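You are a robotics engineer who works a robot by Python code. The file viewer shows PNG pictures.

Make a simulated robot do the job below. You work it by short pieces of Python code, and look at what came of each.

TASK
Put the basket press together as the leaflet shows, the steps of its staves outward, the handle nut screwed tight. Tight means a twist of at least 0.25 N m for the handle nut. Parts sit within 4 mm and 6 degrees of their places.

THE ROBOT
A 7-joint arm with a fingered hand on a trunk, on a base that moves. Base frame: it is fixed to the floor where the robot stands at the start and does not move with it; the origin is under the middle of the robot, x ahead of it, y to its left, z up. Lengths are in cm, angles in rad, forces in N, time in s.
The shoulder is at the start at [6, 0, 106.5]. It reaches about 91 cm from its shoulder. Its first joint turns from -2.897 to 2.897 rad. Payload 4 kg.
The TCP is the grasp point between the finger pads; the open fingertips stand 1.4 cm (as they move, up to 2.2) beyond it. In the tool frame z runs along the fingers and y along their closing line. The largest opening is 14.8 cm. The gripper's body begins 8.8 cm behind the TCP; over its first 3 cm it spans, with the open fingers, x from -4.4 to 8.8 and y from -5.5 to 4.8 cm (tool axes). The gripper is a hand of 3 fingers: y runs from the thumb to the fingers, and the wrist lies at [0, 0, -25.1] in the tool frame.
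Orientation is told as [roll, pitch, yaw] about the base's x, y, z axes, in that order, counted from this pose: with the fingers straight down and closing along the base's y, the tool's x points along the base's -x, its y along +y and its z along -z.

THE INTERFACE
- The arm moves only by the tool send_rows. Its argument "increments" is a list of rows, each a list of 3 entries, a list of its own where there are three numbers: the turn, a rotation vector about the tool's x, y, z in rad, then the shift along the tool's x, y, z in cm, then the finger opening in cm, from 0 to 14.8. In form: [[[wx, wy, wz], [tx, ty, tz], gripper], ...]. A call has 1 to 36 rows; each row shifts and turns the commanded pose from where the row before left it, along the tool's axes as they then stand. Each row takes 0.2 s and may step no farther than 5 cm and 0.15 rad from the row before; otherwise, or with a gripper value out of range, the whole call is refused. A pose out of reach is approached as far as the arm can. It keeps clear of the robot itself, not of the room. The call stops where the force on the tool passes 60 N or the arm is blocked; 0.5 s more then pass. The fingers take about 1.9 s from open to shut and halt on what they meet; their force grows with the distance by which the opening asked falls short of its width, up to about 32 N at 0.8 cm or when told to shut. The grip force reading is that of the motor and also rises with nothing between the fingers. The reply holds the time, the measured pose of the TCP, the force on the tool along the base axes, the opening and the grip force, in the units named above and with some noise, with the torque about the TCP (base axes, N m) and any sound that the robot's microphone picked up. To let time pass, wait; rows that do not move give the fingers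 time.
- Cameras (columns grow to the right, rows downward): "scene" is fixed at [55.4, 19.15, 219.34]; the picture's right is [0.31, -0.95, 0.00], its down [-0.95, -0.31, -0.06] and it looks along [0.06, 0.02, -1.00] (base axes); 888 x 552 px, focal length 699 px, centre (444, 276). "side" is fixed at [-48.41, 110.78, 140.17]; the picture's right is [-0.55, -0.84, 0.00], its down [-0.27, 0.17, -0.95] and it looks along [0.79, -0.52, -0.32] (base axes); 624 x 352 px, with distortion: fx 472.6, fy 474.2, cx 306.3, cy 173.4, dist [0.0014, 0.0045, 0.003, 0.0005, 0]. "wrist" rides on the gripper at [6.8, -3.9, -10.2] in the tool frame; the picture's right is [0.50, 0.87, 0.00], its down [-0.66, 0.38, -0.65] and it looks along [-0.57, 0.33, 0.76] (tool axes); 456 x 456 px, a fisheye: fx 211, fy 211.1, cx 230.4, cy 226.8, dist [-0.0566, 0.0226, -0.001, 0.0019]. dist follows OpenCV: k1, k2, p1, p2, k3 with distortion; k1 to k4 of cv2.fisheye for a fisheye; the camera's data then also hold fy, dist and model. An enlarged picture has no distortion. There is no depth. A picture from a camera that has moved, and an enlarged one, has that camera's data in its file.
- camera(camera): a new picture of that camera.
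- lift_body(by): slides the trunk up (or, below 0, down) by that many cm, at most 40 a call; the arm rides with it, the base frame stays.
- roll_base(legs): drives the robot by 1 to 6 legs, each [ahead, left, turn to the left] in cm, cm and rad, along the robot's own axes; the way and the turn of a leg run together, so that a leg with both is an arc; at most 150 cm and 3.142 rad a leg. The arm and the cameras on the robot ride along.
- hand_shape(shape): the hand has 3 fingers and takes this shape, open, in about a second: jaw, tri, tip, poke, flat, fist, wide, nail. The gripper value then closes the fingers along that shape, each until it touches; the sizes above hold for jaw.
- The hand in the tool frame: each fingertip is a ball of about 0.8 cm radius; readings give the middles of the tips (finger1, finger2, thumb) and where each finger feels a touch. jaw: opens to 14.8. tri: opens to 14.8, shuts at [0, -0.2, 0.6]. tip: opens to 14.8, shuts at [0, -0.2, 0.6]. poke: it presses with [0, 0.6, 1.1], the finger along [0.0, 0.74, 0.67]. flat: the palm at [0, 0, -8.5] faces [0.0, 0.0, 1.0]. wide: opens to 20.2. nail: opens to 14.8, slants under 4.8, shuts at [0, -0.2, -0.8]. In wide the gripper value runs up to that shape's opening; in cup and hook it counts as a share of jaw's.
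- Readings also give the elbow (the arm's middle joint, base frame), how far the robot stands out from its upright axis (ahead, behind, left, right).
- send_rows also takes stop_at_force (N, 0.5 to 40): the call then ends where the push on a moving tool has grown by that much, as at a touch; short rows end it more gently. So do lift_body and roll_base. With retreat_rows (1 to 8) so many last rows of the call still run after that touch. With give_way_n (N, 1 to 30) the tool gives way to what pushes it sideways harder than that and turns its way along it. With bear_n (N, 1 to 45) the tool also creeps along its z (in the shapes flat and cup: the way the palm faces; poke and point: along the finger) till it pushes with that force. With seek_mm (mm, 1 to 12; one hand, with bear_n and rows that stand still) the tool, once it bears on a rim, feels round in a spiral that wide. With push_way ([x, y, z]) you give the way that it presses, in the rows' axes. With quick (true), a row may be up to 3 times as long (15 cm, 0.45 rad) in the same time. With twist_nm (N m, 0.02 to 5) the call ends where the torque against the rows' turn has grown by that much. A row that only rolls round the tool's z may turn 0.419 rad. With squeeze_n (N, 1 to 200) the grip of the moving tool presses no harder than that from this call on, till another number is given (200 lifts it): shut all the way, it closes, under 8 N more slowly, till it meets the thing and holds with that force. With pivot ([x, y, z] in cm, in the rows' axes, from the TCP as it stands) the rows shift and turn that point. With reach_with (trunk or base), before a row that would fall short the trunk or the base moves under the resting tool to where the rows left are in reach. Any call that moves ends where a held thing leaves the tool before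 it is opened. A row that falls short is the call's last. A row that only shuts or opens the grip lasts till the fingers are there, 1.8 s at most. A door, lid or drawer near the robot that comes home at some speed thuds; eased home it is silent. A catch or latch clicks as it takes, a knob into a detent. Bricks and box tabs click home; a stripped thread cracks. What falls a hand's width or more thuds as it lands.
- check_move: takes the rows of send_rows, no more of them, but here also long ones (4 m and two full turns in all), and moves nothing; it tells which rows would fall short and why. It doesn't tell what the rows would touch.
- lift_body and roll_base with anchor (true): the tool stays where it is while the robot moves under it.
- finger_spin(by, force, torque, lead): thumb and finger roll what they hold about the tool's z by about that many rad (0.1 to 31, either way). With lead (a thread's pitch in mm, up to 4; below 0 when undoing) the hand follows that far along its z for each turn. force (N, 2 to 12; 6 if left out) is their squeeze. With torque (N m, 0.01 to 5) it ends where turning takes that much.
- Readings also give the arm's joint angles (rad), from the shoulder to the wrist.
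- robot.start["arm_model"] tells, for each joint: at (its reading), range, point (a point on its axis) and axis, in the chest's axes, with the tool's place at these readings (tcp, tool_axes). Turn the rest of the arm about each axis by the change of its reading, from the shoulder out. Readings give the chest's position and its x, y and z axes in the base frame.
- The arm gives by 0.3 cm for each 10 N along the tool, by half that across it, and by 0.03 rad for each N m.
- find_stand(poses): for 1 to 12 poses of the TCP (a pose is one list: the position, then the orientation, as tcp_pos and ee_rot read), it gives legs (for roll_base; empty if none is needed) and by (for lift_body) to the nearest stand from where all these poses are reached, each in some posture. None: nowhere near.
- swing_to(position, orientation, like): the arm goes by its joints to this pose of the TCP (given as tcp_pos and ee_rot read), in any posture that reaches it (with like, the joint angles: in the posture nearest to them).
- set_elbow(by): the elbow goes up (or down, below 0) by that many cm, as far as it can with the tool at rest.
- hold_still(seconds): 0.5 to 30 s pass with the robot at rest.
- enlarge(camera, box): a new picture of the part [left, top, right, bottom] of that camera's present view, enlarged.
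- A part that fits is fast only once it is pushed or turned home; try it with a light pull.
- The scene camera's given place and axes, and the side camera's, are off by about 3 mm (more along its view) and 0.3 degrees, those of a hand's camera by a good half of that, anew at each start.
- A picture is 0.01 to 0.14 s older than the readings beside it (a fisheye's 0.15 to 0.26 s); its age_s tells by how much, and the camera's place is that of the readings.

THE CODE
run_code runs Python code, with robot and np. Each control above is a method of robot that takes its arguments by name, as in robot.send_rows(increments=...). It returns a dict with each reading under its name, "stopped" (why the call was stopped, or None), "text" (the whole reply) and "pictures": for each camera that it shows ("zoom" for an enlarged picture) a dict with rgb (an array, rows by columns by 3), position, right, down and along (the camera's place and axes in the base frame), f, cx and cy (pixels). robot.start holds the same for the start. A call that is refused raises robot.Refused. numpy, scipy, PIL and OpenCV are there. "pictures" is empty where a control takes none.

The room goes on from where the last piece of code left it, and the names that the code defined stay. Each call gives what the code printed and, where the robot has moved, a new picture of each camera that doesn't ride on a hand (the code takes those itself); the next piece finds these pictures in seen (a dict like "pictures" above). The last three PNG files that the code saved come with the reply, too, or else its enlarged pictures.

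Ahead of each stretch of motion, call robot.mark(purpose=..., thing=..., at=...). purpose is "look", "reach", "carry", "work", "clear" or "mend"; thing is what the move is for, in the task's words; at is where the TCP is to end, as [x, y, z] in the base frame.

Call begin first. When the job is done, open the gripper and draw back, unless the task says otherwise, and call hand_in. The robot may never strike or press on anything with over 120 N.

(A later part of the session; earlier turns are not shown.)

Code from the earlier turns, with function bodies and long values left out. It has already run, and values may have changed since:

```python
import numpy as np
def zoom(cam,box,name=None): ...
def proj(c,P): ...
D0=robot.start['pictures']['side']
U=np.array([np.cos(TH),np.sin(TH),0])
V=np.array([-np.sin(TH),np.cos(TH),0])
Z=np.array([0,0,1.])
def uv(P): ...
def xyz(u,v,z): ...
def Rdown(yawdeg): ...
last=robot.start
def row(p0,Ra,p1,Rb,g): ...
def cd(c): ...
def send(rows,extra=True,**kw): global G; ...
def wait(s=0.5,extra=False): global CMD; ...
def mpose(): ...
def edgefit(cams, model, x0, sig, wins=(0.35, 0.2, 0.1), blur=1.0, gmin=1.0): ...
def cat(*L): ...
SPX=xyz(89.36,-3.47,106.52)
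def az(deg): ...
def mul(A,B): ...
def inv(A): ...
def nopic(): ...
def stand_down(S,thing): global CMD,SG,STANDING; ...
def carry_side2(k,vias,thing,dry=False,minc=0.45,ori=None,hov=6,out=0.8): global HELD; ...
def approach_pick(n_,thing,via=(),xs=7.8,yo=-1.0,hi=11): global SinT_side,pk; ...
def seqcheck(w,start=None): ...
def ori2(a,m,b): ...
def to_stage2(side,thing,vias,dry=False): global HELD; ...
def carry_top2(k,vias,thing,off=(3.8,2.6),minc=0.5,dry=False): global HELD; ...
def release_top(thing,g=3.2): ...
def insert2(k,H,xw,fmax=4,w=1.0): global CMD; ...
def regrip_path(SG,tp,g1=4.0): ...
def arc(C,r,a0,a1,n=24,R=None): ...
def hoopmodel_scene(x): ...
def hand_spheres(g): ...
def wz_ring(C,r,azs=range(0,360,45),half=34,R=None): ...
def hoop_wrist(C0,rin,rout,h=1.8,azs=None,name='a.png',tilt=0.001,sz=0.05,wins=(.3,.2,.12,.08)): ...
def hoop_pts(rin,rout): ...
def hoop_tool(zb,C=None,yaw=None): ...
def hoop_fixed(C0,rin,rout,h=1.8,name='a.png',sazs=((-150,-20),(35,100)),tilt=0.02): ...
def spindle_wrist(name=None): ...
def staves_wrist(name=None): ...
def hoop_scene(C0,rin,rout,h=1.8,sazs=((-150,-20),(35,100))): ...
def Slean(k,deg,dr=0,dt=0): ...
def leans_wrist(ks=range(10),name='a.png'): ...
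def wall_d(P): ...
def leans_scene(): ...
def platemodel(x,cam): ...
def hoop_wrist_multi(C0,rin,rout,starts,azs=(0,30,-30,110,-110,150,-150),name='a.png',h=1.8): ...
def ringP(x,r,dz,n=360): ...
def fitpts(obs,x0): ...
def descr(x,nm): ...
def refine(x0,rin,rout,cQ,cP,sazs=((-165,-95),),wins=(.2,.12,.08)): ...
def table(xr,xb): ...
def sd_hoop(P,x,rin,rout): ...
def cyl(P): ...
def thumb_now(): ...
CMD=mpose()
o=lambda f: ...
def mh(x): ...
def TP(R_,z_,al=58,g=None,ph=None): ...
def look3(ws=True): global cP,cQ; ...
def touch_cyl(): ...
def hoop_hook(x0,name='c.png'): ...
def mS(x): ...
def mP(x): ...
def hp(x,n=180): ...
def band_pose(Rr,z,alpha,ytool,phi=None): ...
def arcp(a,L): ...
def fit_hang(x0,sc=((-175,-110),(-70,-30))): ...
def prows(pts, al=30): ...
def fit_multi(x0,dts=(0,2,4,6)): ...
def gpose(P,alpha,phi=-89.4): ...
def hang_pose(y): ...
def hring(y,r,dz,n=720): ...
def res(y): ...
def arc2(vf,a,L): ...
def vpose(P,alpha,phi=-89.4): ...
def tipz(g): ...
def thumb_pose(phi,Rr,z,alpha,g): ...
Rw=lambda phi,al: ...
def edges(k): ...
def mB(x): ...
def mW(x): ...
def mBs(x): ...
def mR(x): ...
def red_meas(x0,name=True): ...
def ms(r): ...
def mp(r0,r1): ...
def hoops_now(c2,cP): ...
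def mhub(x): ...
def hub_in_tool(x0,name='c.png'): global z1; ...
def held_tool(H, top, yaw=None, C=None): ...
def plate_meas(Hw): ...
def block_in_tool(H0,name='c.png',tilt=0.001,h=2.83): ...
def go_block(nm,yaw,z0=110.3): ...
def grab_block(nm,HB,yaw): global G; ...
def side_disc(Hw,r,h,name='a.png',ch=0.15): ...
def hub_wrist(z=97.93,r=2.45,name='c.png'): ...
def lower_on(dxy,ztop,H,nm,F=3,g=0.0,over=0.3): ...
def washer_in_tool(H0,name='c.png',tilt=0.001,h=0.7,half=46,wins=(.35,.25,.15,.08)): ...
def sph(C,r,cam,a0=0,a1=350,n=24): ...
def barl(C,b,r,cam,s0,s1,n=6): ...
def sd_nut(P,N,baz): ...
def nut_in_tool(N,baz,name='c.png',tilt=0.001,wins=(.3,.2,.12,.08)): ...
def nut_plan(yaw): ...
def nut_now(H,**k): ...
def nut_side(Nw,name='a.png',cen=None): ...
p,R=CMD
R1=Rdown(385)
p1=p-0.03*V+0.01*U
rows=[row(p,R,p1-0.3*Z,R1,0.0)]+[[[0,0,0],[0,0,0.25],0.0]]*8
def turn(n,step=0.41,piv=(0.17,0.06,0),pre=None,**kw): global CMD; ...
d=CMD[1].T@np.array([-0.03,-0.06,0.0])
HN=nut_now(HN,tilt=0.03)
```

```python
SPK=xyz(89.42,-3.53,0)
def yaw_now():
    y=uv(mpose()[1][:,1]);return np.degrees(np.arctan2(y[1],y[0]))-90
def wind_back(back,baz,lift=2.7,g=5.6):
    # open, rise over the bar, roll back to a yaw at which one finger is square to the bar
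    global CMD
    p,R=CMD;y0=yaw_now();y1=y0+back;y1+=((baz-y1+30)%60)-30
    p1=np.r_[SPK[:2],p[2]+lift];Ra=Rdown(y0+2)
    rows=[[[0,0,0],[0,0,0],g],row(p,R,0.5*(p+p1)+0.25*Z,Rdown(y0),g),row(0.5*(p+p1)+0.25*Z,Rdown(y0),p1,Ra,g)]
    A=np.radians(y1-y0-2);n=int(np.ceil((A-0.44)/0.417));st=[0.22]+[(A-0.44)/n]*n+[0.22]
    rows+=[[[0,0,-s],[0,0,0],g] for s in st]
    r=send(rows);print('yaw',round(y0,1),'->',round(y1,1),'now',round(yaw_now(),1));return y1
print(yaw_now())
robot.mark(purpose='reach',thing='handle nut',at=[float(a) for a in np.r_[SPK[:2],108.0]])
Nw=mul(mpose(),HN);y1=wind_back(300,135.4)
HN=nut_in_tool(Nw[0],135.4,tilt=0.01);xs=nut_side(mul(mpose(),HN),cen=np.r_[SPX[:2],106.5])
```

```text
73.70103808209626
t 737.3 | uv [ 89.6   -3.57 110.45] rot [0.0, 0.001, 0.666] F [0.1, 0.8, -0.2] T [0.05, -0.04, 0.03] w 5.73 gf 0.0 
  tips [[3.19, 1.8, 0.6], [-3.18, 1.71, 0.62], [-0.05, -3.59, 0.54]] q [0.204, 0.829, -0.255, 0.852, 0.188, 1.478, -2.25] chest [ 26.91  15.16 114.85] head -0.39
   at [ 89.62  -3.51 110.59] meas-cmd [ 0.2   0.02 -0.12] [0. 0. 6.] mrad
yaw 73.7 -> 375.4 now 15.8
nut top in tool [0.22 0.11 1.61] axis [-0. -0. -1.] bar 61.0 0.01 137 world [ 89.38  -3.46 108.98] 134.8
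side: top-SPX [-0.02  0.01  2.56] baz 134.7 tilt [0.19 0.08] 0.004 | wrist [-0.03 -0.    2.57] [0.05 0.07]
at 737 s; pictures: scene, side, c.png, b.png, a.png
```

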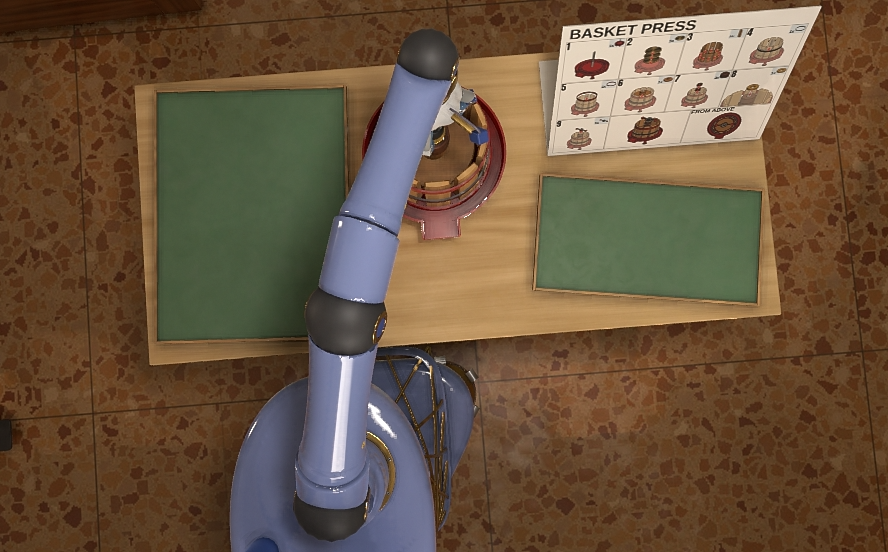

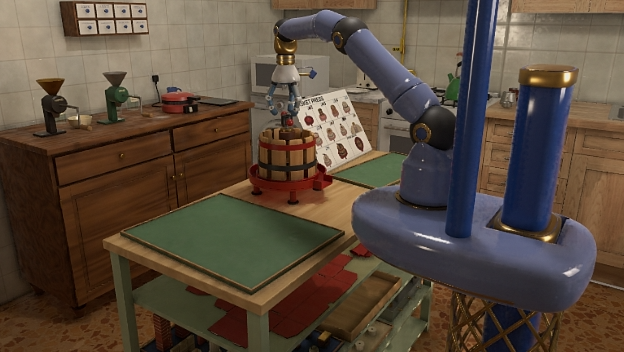

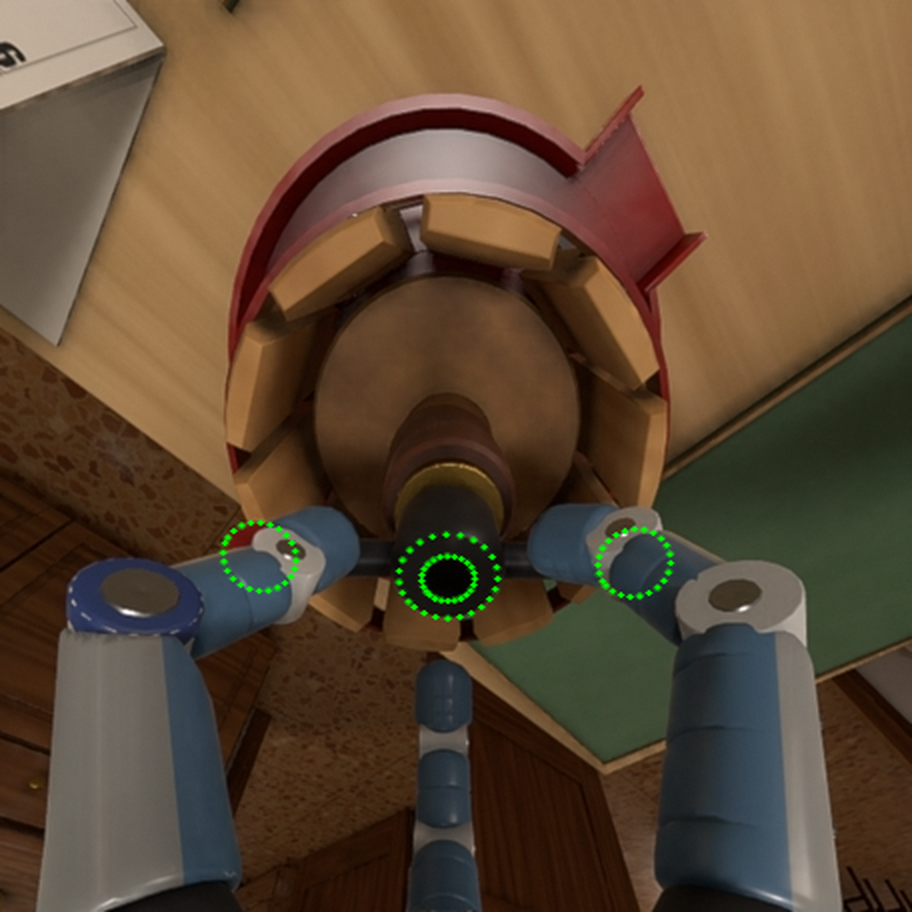

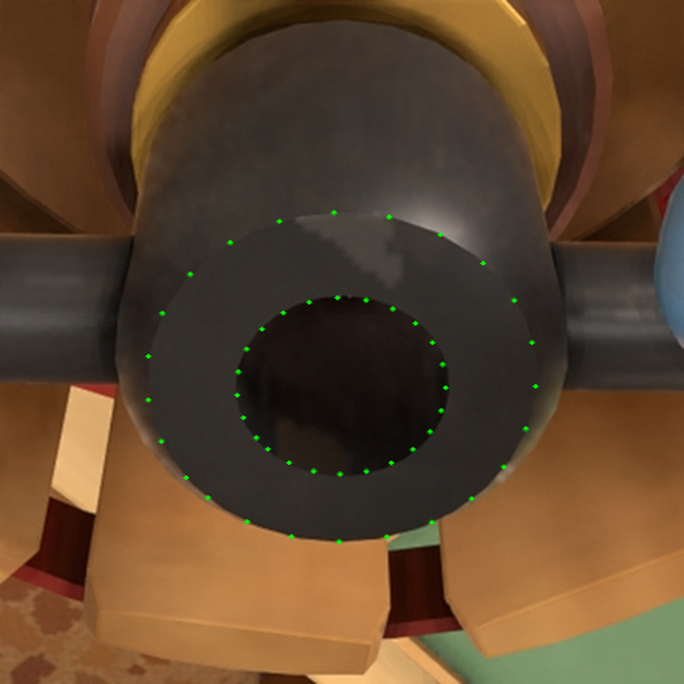

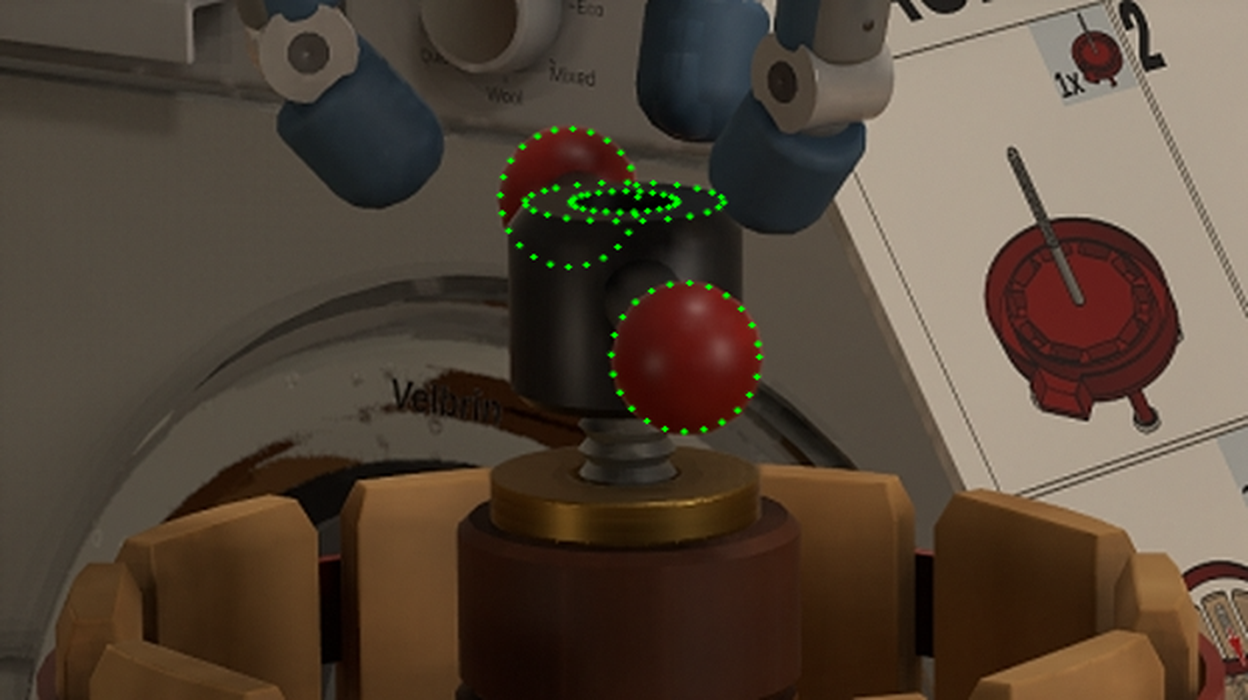

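```python
def take(HN,sq=11):
    bar=np.degrees(np.arctan2(HN[1][1,0],HN[1][0,0]));e=((bar+30)%60)-30
    pf=[a for a in (30,150,-90) if abs(((a-(bar-e)-90+90)%180)-90)<1][0]
    piv=0.08*np.array([np.cos(np.radians(pf)),np.sin(np.radians(pf)),0])
    d=HN[0]-np.r_[piv[:2]+[0.08,0.05],-0.85];print('bar err',round(e,1),'square finger',pf,'d',d.round(2))
    rows=[[[0,0,float(np.radians(e))],[float(d[0]),float(d[1]),float(d[2]*.3)],5.6],[[0,0,0],[0,0,float(d[2]*.45)],5.6],[[0,0,0],[0,0,float(d[2]*.25)],5.2],[[0,0,0],[0,0,0],4.2],[[0,0,0],[0,0,0],0.0]]
    r=send(rows,squeeze_n=sq);print(last['fingertips'],last.get('touch'),last['gripper_width'],last['grip_force'])
    return piv
piv=take(HN)
for deg in (320,335,350):
    A=np.radians(deg);n=int(np.ceil(A/0.415));print(deg,robot.check_move(increments=[[[0,0,A/n],[0,0,0],0.0]]*n)['text'].split('\n')[0])
```

```text
bar err 1.0 square finger 150 d [0.21 0.02 2.46]
t 739.8 | uv [ 89.27  -3.57 108.01] rot [-0.001, -0.001, 0.648] F [0.5, 0.2, -0.2] T [-0.01, -0.02, 0.01] w 3.23 gf 7.3 
  tips [[2.03, 1.05, 0.55], [-2.23, 1.32, 0.63], [-0.02, -2.4, 0.62]] q [0.197, 0.817, -0.255, 0.948, 0.187, 1.395, -2.241] chest [ 26.92  15.16 114.85] head -0.39
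  >> mean force : [0.26, -0.39, 0.2]
  >> touch : [[1.52, 0.85, 0.58], [-1.85, 1.01, 0.61], [0.12, -1.8, 0.61]]
   at [ 89.24  -3.57 108.08] meas-cmd [-0.08 -0.02 -0.11] [ 0. -1.  2.] mrad
[[2.03, 1.05, 0.55], [-2.23, 1.32, 0.63], [-0.02, -2.4, 0.62]] [[1.52, 0.85, 0.58], [-1.85, 1.01, 0.61], [0.12, -1.8, 0.61]] 3.23 7.3
320 every row is in reach
335 would fall short: row 15 (row 15: joint 7 at its end (1 is at the shoulder); short by 0.0 cm and 0.175 rad; another posture of the arm reaches the last pose; with reach_with the robot looks for a place from which the rows are in reach)
350 would fall short: row 15 (row 15: joint 7 at its end (1 is at the shoulder); short by 0.1 cm and 0.454 rad; another posture of the arm reaches the last pose; with reach_with the robot looks for a place from which the rows are in reach)
at 740 s; pictures: scene, side
```

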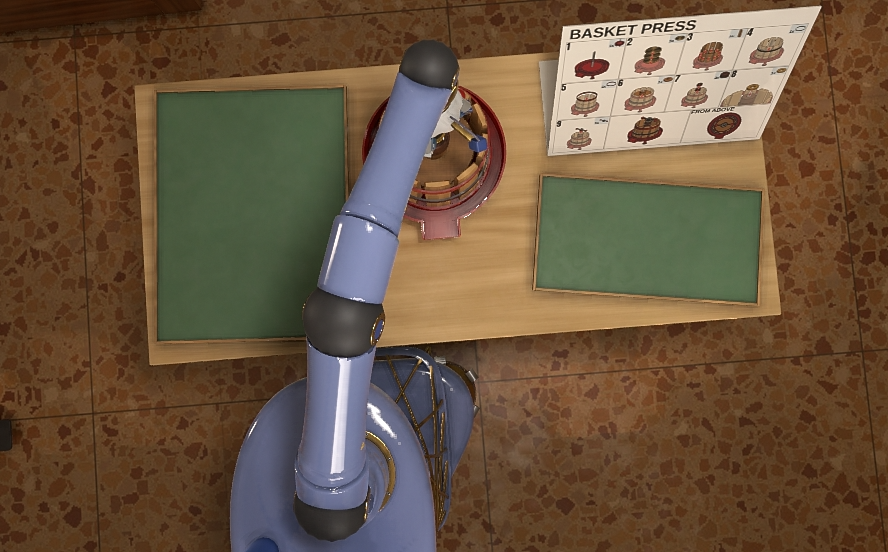

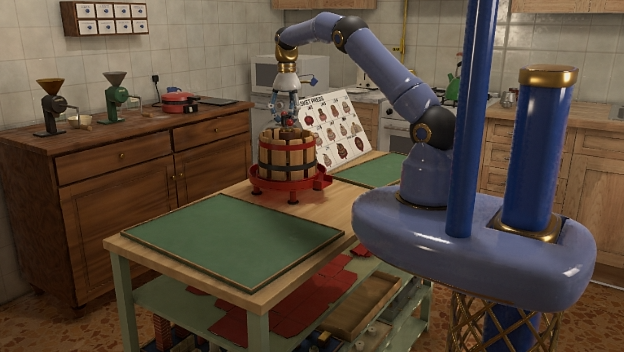

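```python
def stroke(deg,piv,tw=0.18,bear=3):
    A=np.radians(deg);n=int(np.ceil((A-0.2)/0.417))
    robot.mark(purpose='work',thing='handle nut',at=[float(a) for a in CMD[0]-0.4*deg/360*Z])
    return turn(n,step=float((A-0.2)/n),piv=[float(a) for a in piv],pre=[[0,0,0.2],[0,0,0],0.0],bear_n=bear,twist_nm=tw)
def nut_world(ztop,baz):
    b=az(baz);return (np.r_[SPX[:2],ztop],np.c_[b,np.cross(Z,b),Z])
r=stroke(320,piv)
NW=nut_world(108.96-0.355,134.7-320);xs=nut_side(NW,cen=np.r_[SPX[:2],106.5])
print(yaw_now(),robot.check_move(increments=[[[0,0,0],[0,0,-2.7],5.6]]+[[[0,0,-2*np.pi/15],[0,0,0],5.6]]*15+[[[0,0,0],[0,0,2.7],5.6]])['text'].split('\n')[0])
```

```text
t 743.2 | uv [ 89.33  -3.64 107.56] rot [0.0, -0.002, 1.342] F [1.0, -1.5, 0.8] T [0.0, 0.0, 0.04] w 3.28 gf 9.7 
  tips [[1.9, 1.1, 0.49], [-2.28, 1.2, 0.56], [-0.07, -2.34, 0.59]] q [-0.134, 1.061, -1.185, 0.953, 0.942, 1.587, 3.033] chest [ 26.9   15.14 114.85] head -0.4
  >> touch : [[1.54, 0.88, 0.53], [-1.77, 0.92, 0.53], [-0.08, -1.83, 0.58]]
turned 5.27 dz -0.43 | tips [[1.9, 1.1, 0.49], [-2.28, 1.2, 0.56], [-0.07, -2.34, 0.59]] [[1.54, 0.88, 0.53], [-1.77, 0.92, 0.53], [-0.08, -1.83, 0.58]]
[]
side: top-SPX [-0.01 -0.    2.2 ] baz 173.6 tilt [0.09 0.18] 0.004 | wrist [0.  0.  2.2] [0. 0.]
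54.437667914435536 every row is in reach
at 743 s; pictures: scene, side, a.png
```

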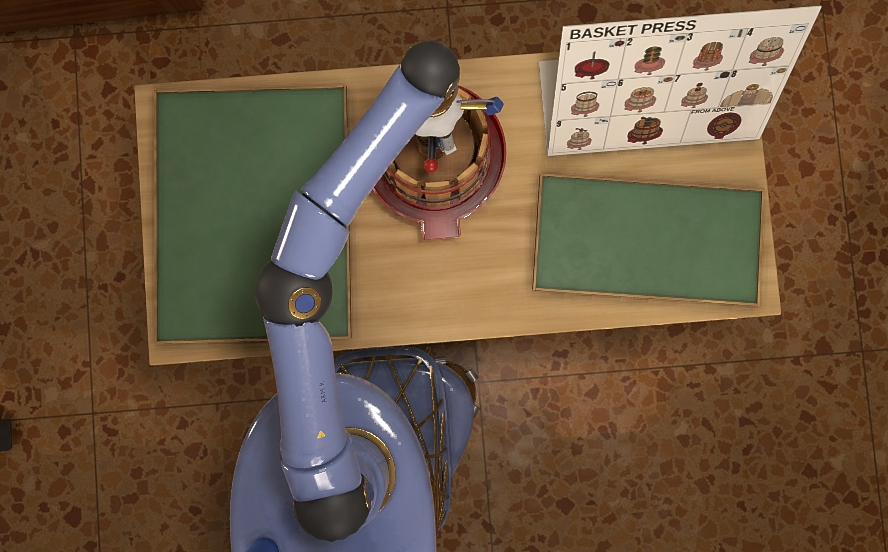

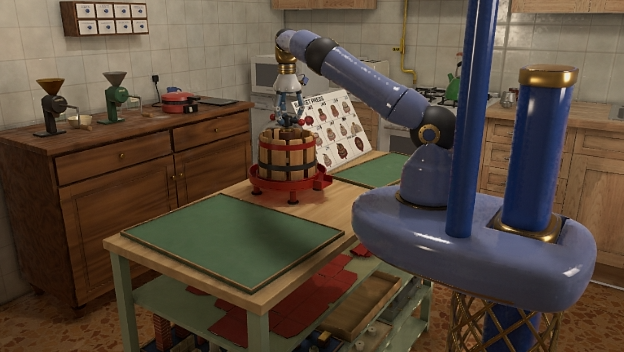

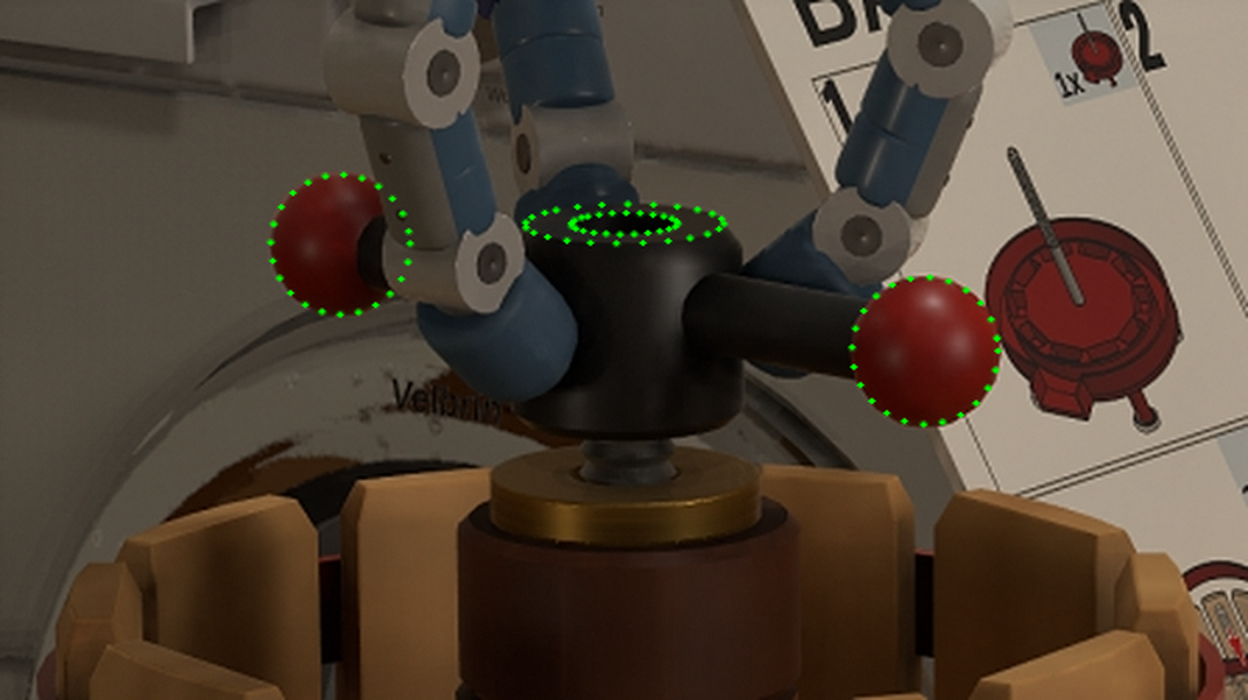

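```python
def cycle(back,deg,xs,**k):
    baz=np.degrees(xs[3]);ztop=xs[2]
    robot.mark(purpose='reach',thing='handle nut',at=[float(a) for a in np.r_[SPK[:2],ztop-0.9]])
    y1=wind_back(back,baz)
    assert not last['stopped'] and abs(((yaw_now()-y1+180)%360)-180)<3
    H=nut_in_tool(np.r_[SPX[:2],ztop],baz,tilt=0.002)
    Nw=mul(mpose(),H);b=uv(Nw[1][:,0]);print('bar az',np.degrees(np.arctan2(b[1],b[0])).round(1))
    H=(H[0],inv(mpose())[1]@nut_world(ztop,baz)[1]) if abs(((np.degrees(np.arctan2(b[1],b[0]))-baz+180)%360)-180)<3 else H
    piv=take(H);y0=yaw_now()
    A=np.radians(deg);n=int(np.ceil(A/0.415));t=robot.check_move(increments=[[[0,0,A/n],[0,0,0],0.0]]*n)['text'].split('\n')[0];print(t)
    if not t.startswith('every'): deg-=12
    r=stroke(deg,piv,**k);dy=(y0-yaw_now())%360
    if dy<20 and deg>300 and not r['stopped']: dy+=360
    print('turned deg',round(dy,1))
    return nut_side(nut_world(ztop-0.4*dy/360,baz-dy),cen=np.r_[SPX[:2],106.5]),piv
xs,piv=cycle(360,358,xs)
```

```text
t 748.5 | uv [ 89.35  -3.47 110.47] rot [-0.002, -0.001, 1.34] F [0.5, 0.3, -1.0] T [-0.01, -0.03, -0.03] w 5.63 gf 0.1 
  tips [[3.15, 1.76, 0.6], [-3.13, 1.84, 0.64], [0.06, -3.6, 0.61]] q [0.15, 0.826, -0.375, 0.885, 0.276, 1.468, -2.964] chest [ 26.93  15.18 114.88] head -0.39
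   at [ 89.31  -3.46 110.48] meas-cmd [-0.11  0.07  0.13] [ 0. -2. 13.] mrad
yaw 54.4 -> 413.6 now 54.3
nut top in tool [-0.   -0.05  1.85] axis [-0. -0. -1.] bar 59.4 0.013 140 world [ 89.36  -3.49 108.62] 174.9
bar az 174.9
bar err 0.7 square finger 150 d [-0.01 -0.14  2.7 ]
t 750.4 | uv [ 89.47  -3.49 107.58] rot [-0.002, -0.003, 1.32] F [-1.9, -1.1, 0.0] T [-0.01, 0.06, -0.04] w 4.05 gf 10.5 
  tips [[2.13, 1.13, 0.31], [-2.11, 1.22, 0.33], [-0.03, -2.44, 0.42]] q [0.12, 0.846, -0.424, 0.944, 0.318, 1.405, -2.972] chest [ 26.96  15.28 114.81] head -0.39
  >> mean force : [-0.73, -0.89, 0.0]
  >> touch : [[1.62, 1.0, 0.42], [-1.64, 0.97, 0.38], [-0.38, -2.01, 0.35]]
   at [ 89.5   -3.54 107.53] meas-cmd [ 0.01  0.03 -0.18] [-0. -2. -1.] mrad
[[2.13, 1.13, 0.31], [-2.11, 1.22, 0.33], [-0.03, -2.44, 0.42]] [[1.62, 1.0, 0.42], [-1.64, 0.97, 0.38], [-0.38, -2.01, 0.35]] 4.05 10.5
every row is in reach
t 754.1 | uv [ 89.52  -3.58 107.01] rot [0.0, -0.003, 1.35] F [-0.4, -1.8, 0.4] T [0.0, 0.0, 0.03] w 3.92 gf 7.8 
  tips [[2.13, 1.13, 0.31], [-2.09, 1.2, 0.4], [0.03, -2.18, 0.39]] q [-0.131, 1.068, -1.18, 0.949, 0.948, 1.581, 3.028] chest [ 26.97  15.28 114.81] head -0.39
  >> touch : [[1.7, 0.98, 0.38], [-1.59, 1.12, 0.47], [0.06, -1.65, 0.26]]
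turned 6.0 dz -0.45 | tips [[2.13, 1.13, 0.31], [-2.09, 1.2, 0.4], [0.03, -2.18, 0.39]] [[1.7, 0.98, 0.38], [-1.59, 1.12, 0.47], [0.06, -1.65, 0.26]]
[]
turned deg 358.2
side: top-SPX [-0.01 -0.    1.8 ] baz 178.5 tilt [0.04 0.14] 0.004 | wrist [0.  0.  1.8] [0. 0.]
at 754 s; pictures: scene, side, c.png, b.png, a.png
```

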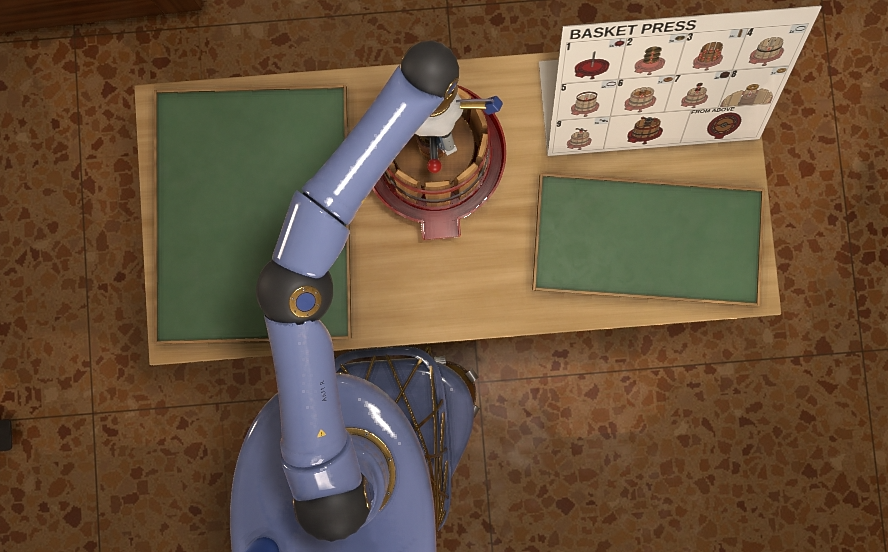

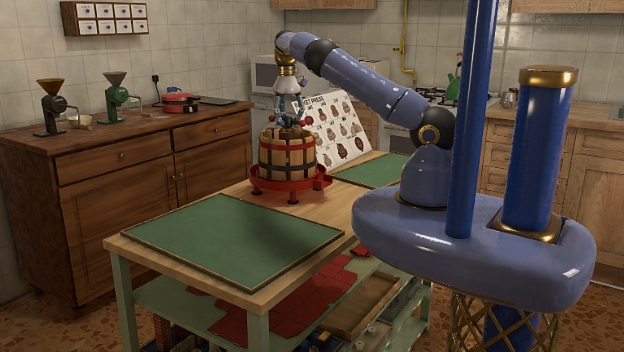

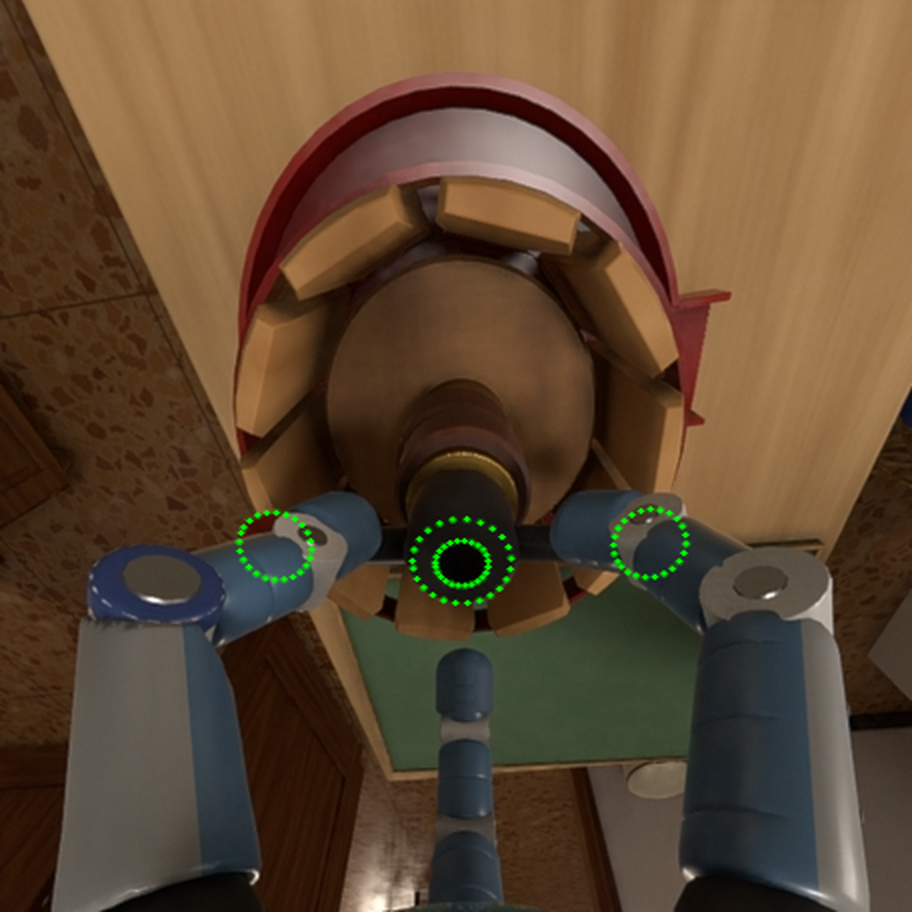

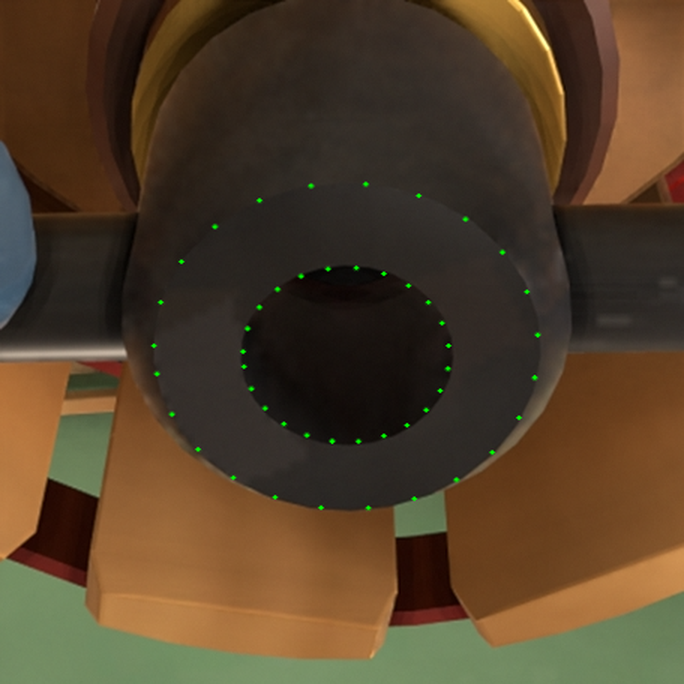

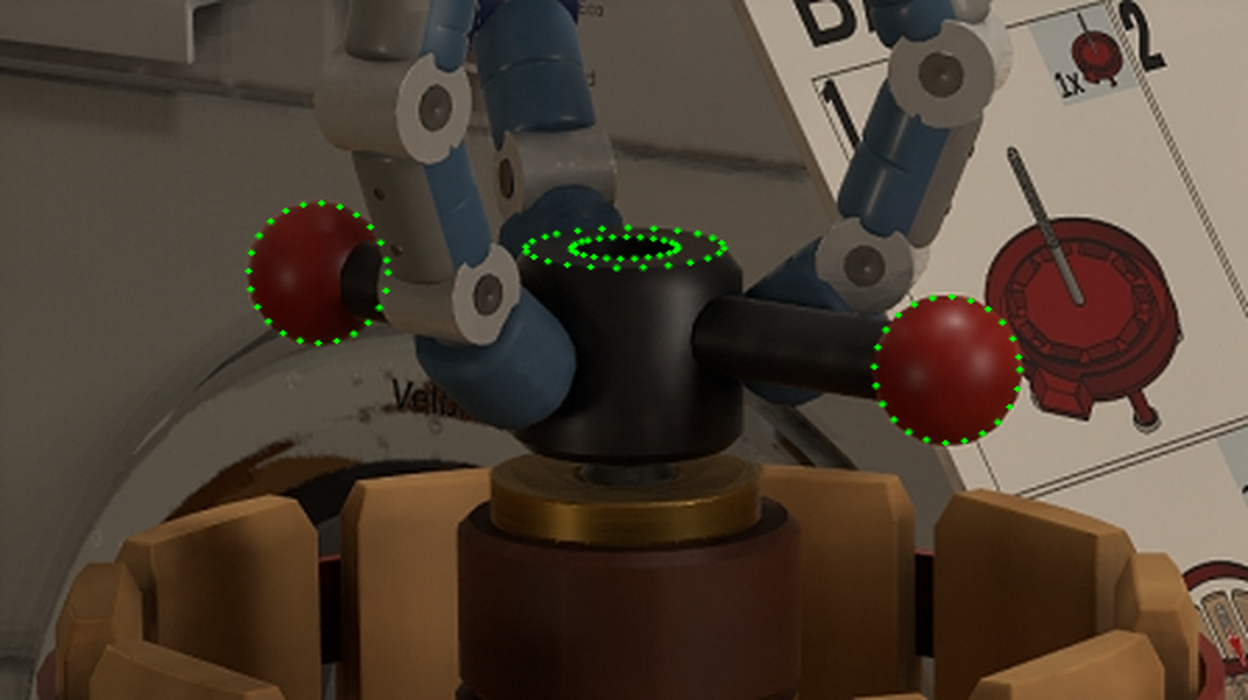

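```python
baz=np.degrees(xs[3]);y0=yaw_now();A=np.radians(baz+240-y0);print(y0,np.degrees(A))
t=robot.check_move(increments=[[[0,0,0],[0,0,-2.7],5.6]]+[[[0,0,-A/16],[0,0,0],5.6]]*16+[[[0,0,0],[0,0,2.7],5.6]])['text'].split('\n')[0];print(t)
if t.startswith('every'):
    xs,piv=cycle(360,362,xs)
```

```text
54.94086727403098 363.5902852708525
every row is in reach
t 759.6 | uv [ 89.53  -3.67 109.75] rot [0.001, 0.011, 1.422] F [0.2, -0.6, -0.1] T [0.0, -0.03, 0.03] w 5.62 gf 0.0 
  tips [[3.1, 1.81, 0.63], [-3.08, 1.8, 0.59], [0.09, -3.5, 0.5]] q [0.19, 0.831, -0.278, 0.873, 0.195, 1.463, -3.011] chest [ 26.95  15.22 114.81] head -0.39
   at [ 89.5   -3.67 109.78] meas-cmd [ 0.08 -0.14 -0.  ] [-9.  6. 10.] mrad
yaw 54.9 -> 418.5 now 59.1
nut top in tool [-0.05  0.2   1.85] axis [ 0.01  0.   -1.  ] bar 60.3 0.014 141 world [ 89.35  -3.54 107.93] 178.7
bar az 178.7
bar err 0.5 square finger 150 d [-0.06  0.11  2.7 ]
t 761.8 | uv [ 89.17  -3.48 107.22] rot [0.0, 0.011, 1.409] F [-0.3, -1.3, 0.6] T [0.03, 0.05, -0.03] w 3.93 gf 7.4 
  tips [[2.04, 1.0, 0.39], [-2.13, 1.21, 0.34], [0.0, -2.49, 0.41]] q [0.182, 0.827, -0.274, 0.962, 0.194, 1.379, -3.004] chest [ 26.94  15.21 114.8 ] head -0.39
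  >> mean force : [-0.07, -1.3, -0.11]
  >> touch : [[1.62, 0.89, 0.4], [-1.76, 0.81, 0.4], [-0.21, -2.05, 0.26]]
   at [ 89.23  -3.48 107.2 ] meas-cmd [-0.16  0.02  0.12] [-4.  2.  2.] mrad
[[2.04, 1.0, 0.39], [-2.13, 1.21, 0.34], [0.0, -2.49, 0.41]] [[1.62, 0.89, 0.4], [-1.76, 0.81, 0.4], [-0.21, -2.05, 0.26]] 3.93 7.4
every row is in reach
t 765.5 | uv [ 89.24  -3.6  106.63] rot [0.0, 0.002, 1.367] F [-0.7, -3.4, 1.7] T [0.0, -0.02, 0.04] w 3.83 gf 11.1 
  tips [[1.81, 0.99, 0.4], [-2.13, 1.21, 0.34], [-0.02, -2.35, 0.55]] q [-0.134, 1.045, -1.131, 0.977, 0.897, 1.546, 3.016] chest [ 26.91  15.22 114.8 ] head -0.39
  >> touch : [[1.55, 0.93, 0.34], [-1.71, 0.81, 0.42], [-0.14, -2.06, 0.38]]
turned 6.02 dz -0.52 | tips [[1.81, 0.99, 0.4], [-2.13, 1.21, 0.34], [-0.02, -2.35, 0.55]] [[1.55, 0.93, 0.34], [-1.71, 0.81, 0.42], [-0.14, -2.06, 0.38]]
[]
turned deg 362.5
side: top-SPX [-0.01 -0.    1.4 ] baz 174.8 tilt [0.03 0.13] 0.006 | wrist [0.  0.  1.4] [0. 0.]
at 766 s; pictures: scene, side, c.png, b.png, a.png
```

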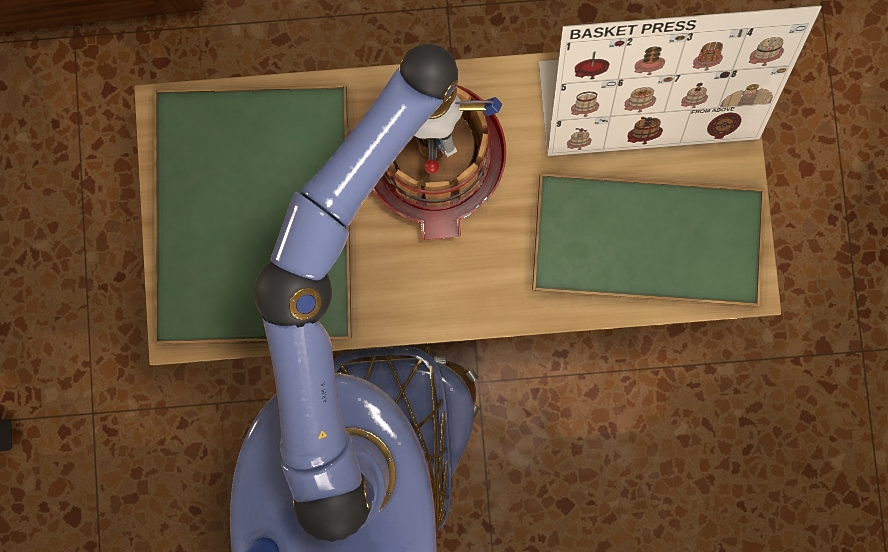

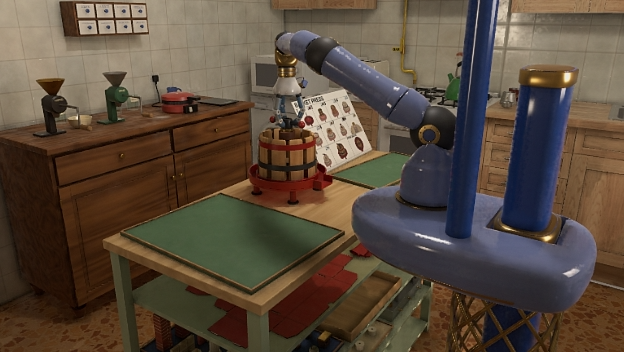

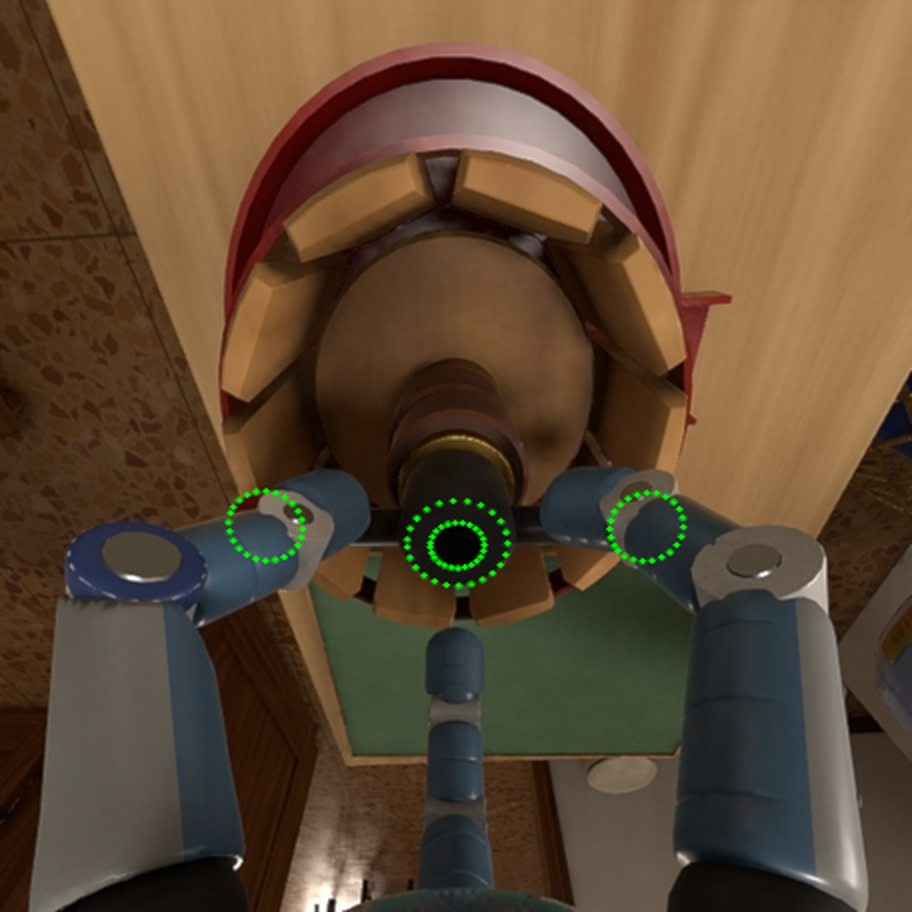

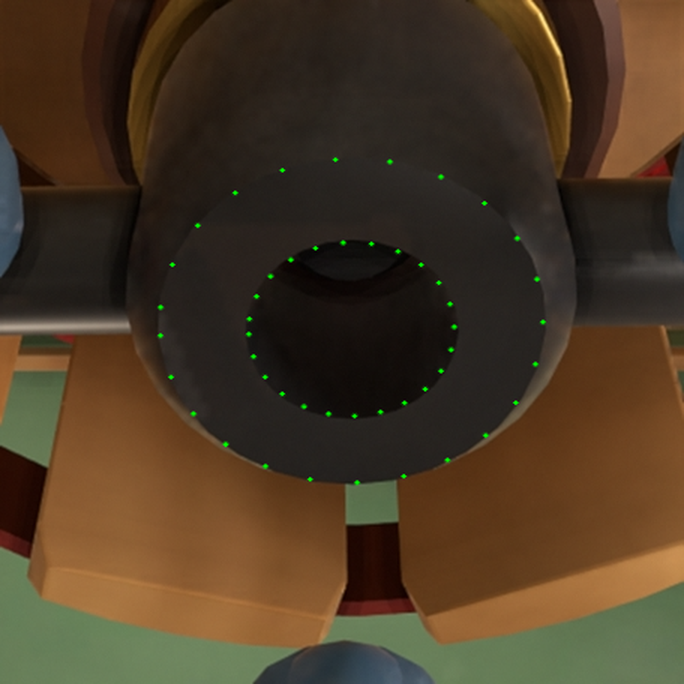

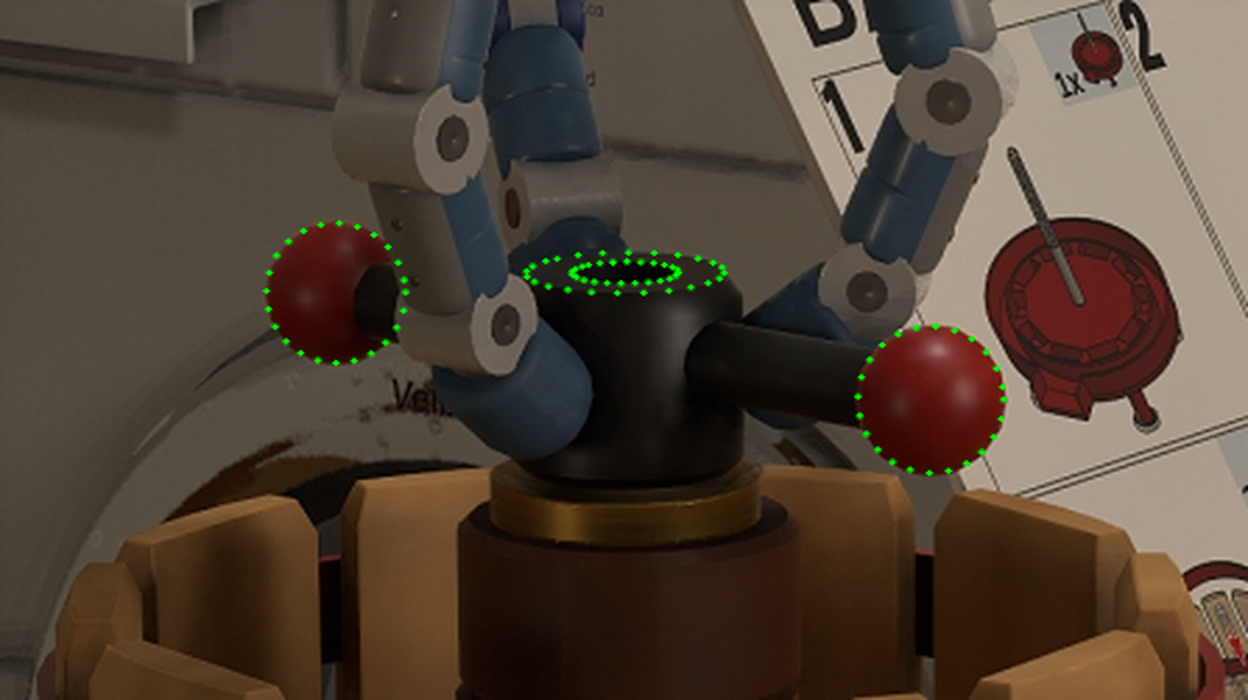

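```python
q=proj(cd(D0),np.r_[SPX[:2],104.5])[0];cG=cd(zoom('side',[q[0]-14,q[1]-8,q[0]+14,q[1]+8]))
mG=lambda x:cat(arc(x,2.19,60,195,30),arc(x-0.7*Z,2.19,60,195,30))
xg,e,n=edgefit([cG],mG,np.r_[SPX[:2],104.33],[.1,.1,.2],wins=(.2,.12,.08));print('washer top',uv(xg),e,'gap',round(xs[2]-3.2-xg[2],2))
baz=np.degrees(xs[3]);ztop=xs[2]
robot.mark(purpose='reach',thing='handle nut',at=[float(a) for a in np.r_[SPK[:2],ztop-0.9]])
y1=wind_back(360,baz,lift=2.9)
assert not last['stopped'] and abs(((yaw_now()-y1+180)%360)-180)<3
H=nut_in_tool(np.r_[SPX[:2],ztop],baz,tilt=0.002)
H=(H[0]-[0,0,0.1],inv(mpose())[1]@nut_world(ztop,baz)[1])
piv=take(H,sq=14);y0=yaw_now()
robot.mark(purpose='work',thing='handle nut',at=[float(a) for a in CMD[0]-0.3*Z])
st=[0.2]+[0.4]*5+[0.25]+[0.15]*24
r=send([[[0,0,s],[0,0,0],0.0] for s in st],pivot=[float(a) for a in piv],bear_n=2,twist_nm=0.15);CMD=mpose();wait(0.5)
dy=(y0-yaw_now())%360;print('turned deg',round(dy,1),last['fingertips'],last.get('touch'),last['ft_torque'])
xs=nut_side(nut_world(ztop-0.4*dy/360,baz-dy),cen=np.r_[SPX[:2],106.5])
```

```text
washer top [ 89.42  -3.45 104.49] 0.012 gap 0.12
t 770.6 | uv [ 89.46  -3.51 109.31] rot [0.004, 0.007, 1.361] F [-0.1, -0.4, -0.1] T [0.02, 0.04, 0.0] w 5.61 gf 0.0 
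  tips [[3.04, 1.79, 0.64], [-3.12, 1.79, 0.61], [0.05, -3.64, 0.65]] q [0.227, 0.819, -0.188, 0.892, 0.133, 1.443, -2.92] chest [ 26.94  15.24 114.81] head -0.39
   at [ 89.44  -3.5  109.36] meas-cmd [ 0.02  0.03 -0.23] [-4.  6. 13.] mrad
yaw 55.9 -> 414.8 now 55.5
nut top in tool [0.03 0.06 1.97] axis [ 0.01  0.   -1.  ] bar 59.5 0.012 141 world [ 89.37  -3.5  107.38] 176.0
bar err 0.8 square finger 150 d [ 0.02 -0.03  2.72]
t 772.6 | uv [ 89.36  -3.62 106.73] rot [0.002, 0.007, 1.339] F [-1.7, -2.1, -0.3] T [0.0, 0.01, -0.04] w 3.93 gf 13.8 
  tips [[2.1, 1.15, 0.42], [-2.14, 1.2, 0.42], [0.11, -2.35, 0.42]] q [0.204, 0.833, -0.23, 0.962, 0.168, 1.368, -2.92] chest [ 26.94  15.23 114.83] head -0.39
  >> mean force : [-0.92, -0.58, 0.04]
  >> touch : [[1.64, 0.87, 0.36], [-1.55, 0.89, 0.46], [-0.16, -1.9, 0.31]]
   at [ 89.44  -3.6  106.71] meas-cmd [ 0.   -0.04 -0.04] [-2.  3. -1.] mrad
[[2.1, 1.15, 0.42], [-2.14, 1.2, 0.42], [0.11, -2.35, 0.42]] [[1.64, 0.87, 0.36], [-1.55, 0.89, 0.46], [-0.16, -1.9, 0.31]] 3.93 13.8
t 774.7 | uv [ 89.28  -3.34 106.46] rot [-0.002, -0.005, -0.958] F [-4.1, 2.5, 1.4] T [-0.04, -0.07, -0.01] w 3.82 gf 13.9 | STOP: stopped in row 8: the torque grew by the amount asked; the commanded pose is now the measured one
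  tips [[1.89, 0.66, 0.38], [-2.33, 1.35, 0.36], [0.11, -2.35, 0.42]] q [0.044, 0.873, -0.574, 0.986, 0.433, 1.388, -0.749] chest [ 26.94  15.34 114.97] head -0.35
  >> touch : [[1.48, 0.89, 0.16], [-1.78, 1.11, 0.37], [-0.2, -1.82, 0.34]]
t 775.2 | uv [ 89.27  -3.34 106.46] rot [-0.002, -0.005, -0.958] F [-6.1, 3.6, 0.0] T [-0.06, -0.07, 0.03] w 3.82 gf 14.8 
  >> mean force : [-5.49, 2.86, 0.75]
  >> touch : [[1.5, 0.9, 0.24], [-1.78, 1.09, 0.44], [-0.13, -1.81, 0.41]]
turned deg 131.8 [[1.94, 0.78, 0.34], [-2.33, 1.35, 0.36], [0.11, -2.35, 0.42]] [[1.5, 0.9, 0.24], [-1.78, 1.09, 0.44], [-0.13, -1.81, 0.41]] [-0.06, -0.07, 0.03]
side: top-SPX [-0.01 -0.02  1.27] baz 43.4 tilt [-0.38  0.62] 0.006 | wrist [0.   0.   1.25] [0. 0.]
at 775 s; pictures: scene, side, c.png, b.png, a.png
```

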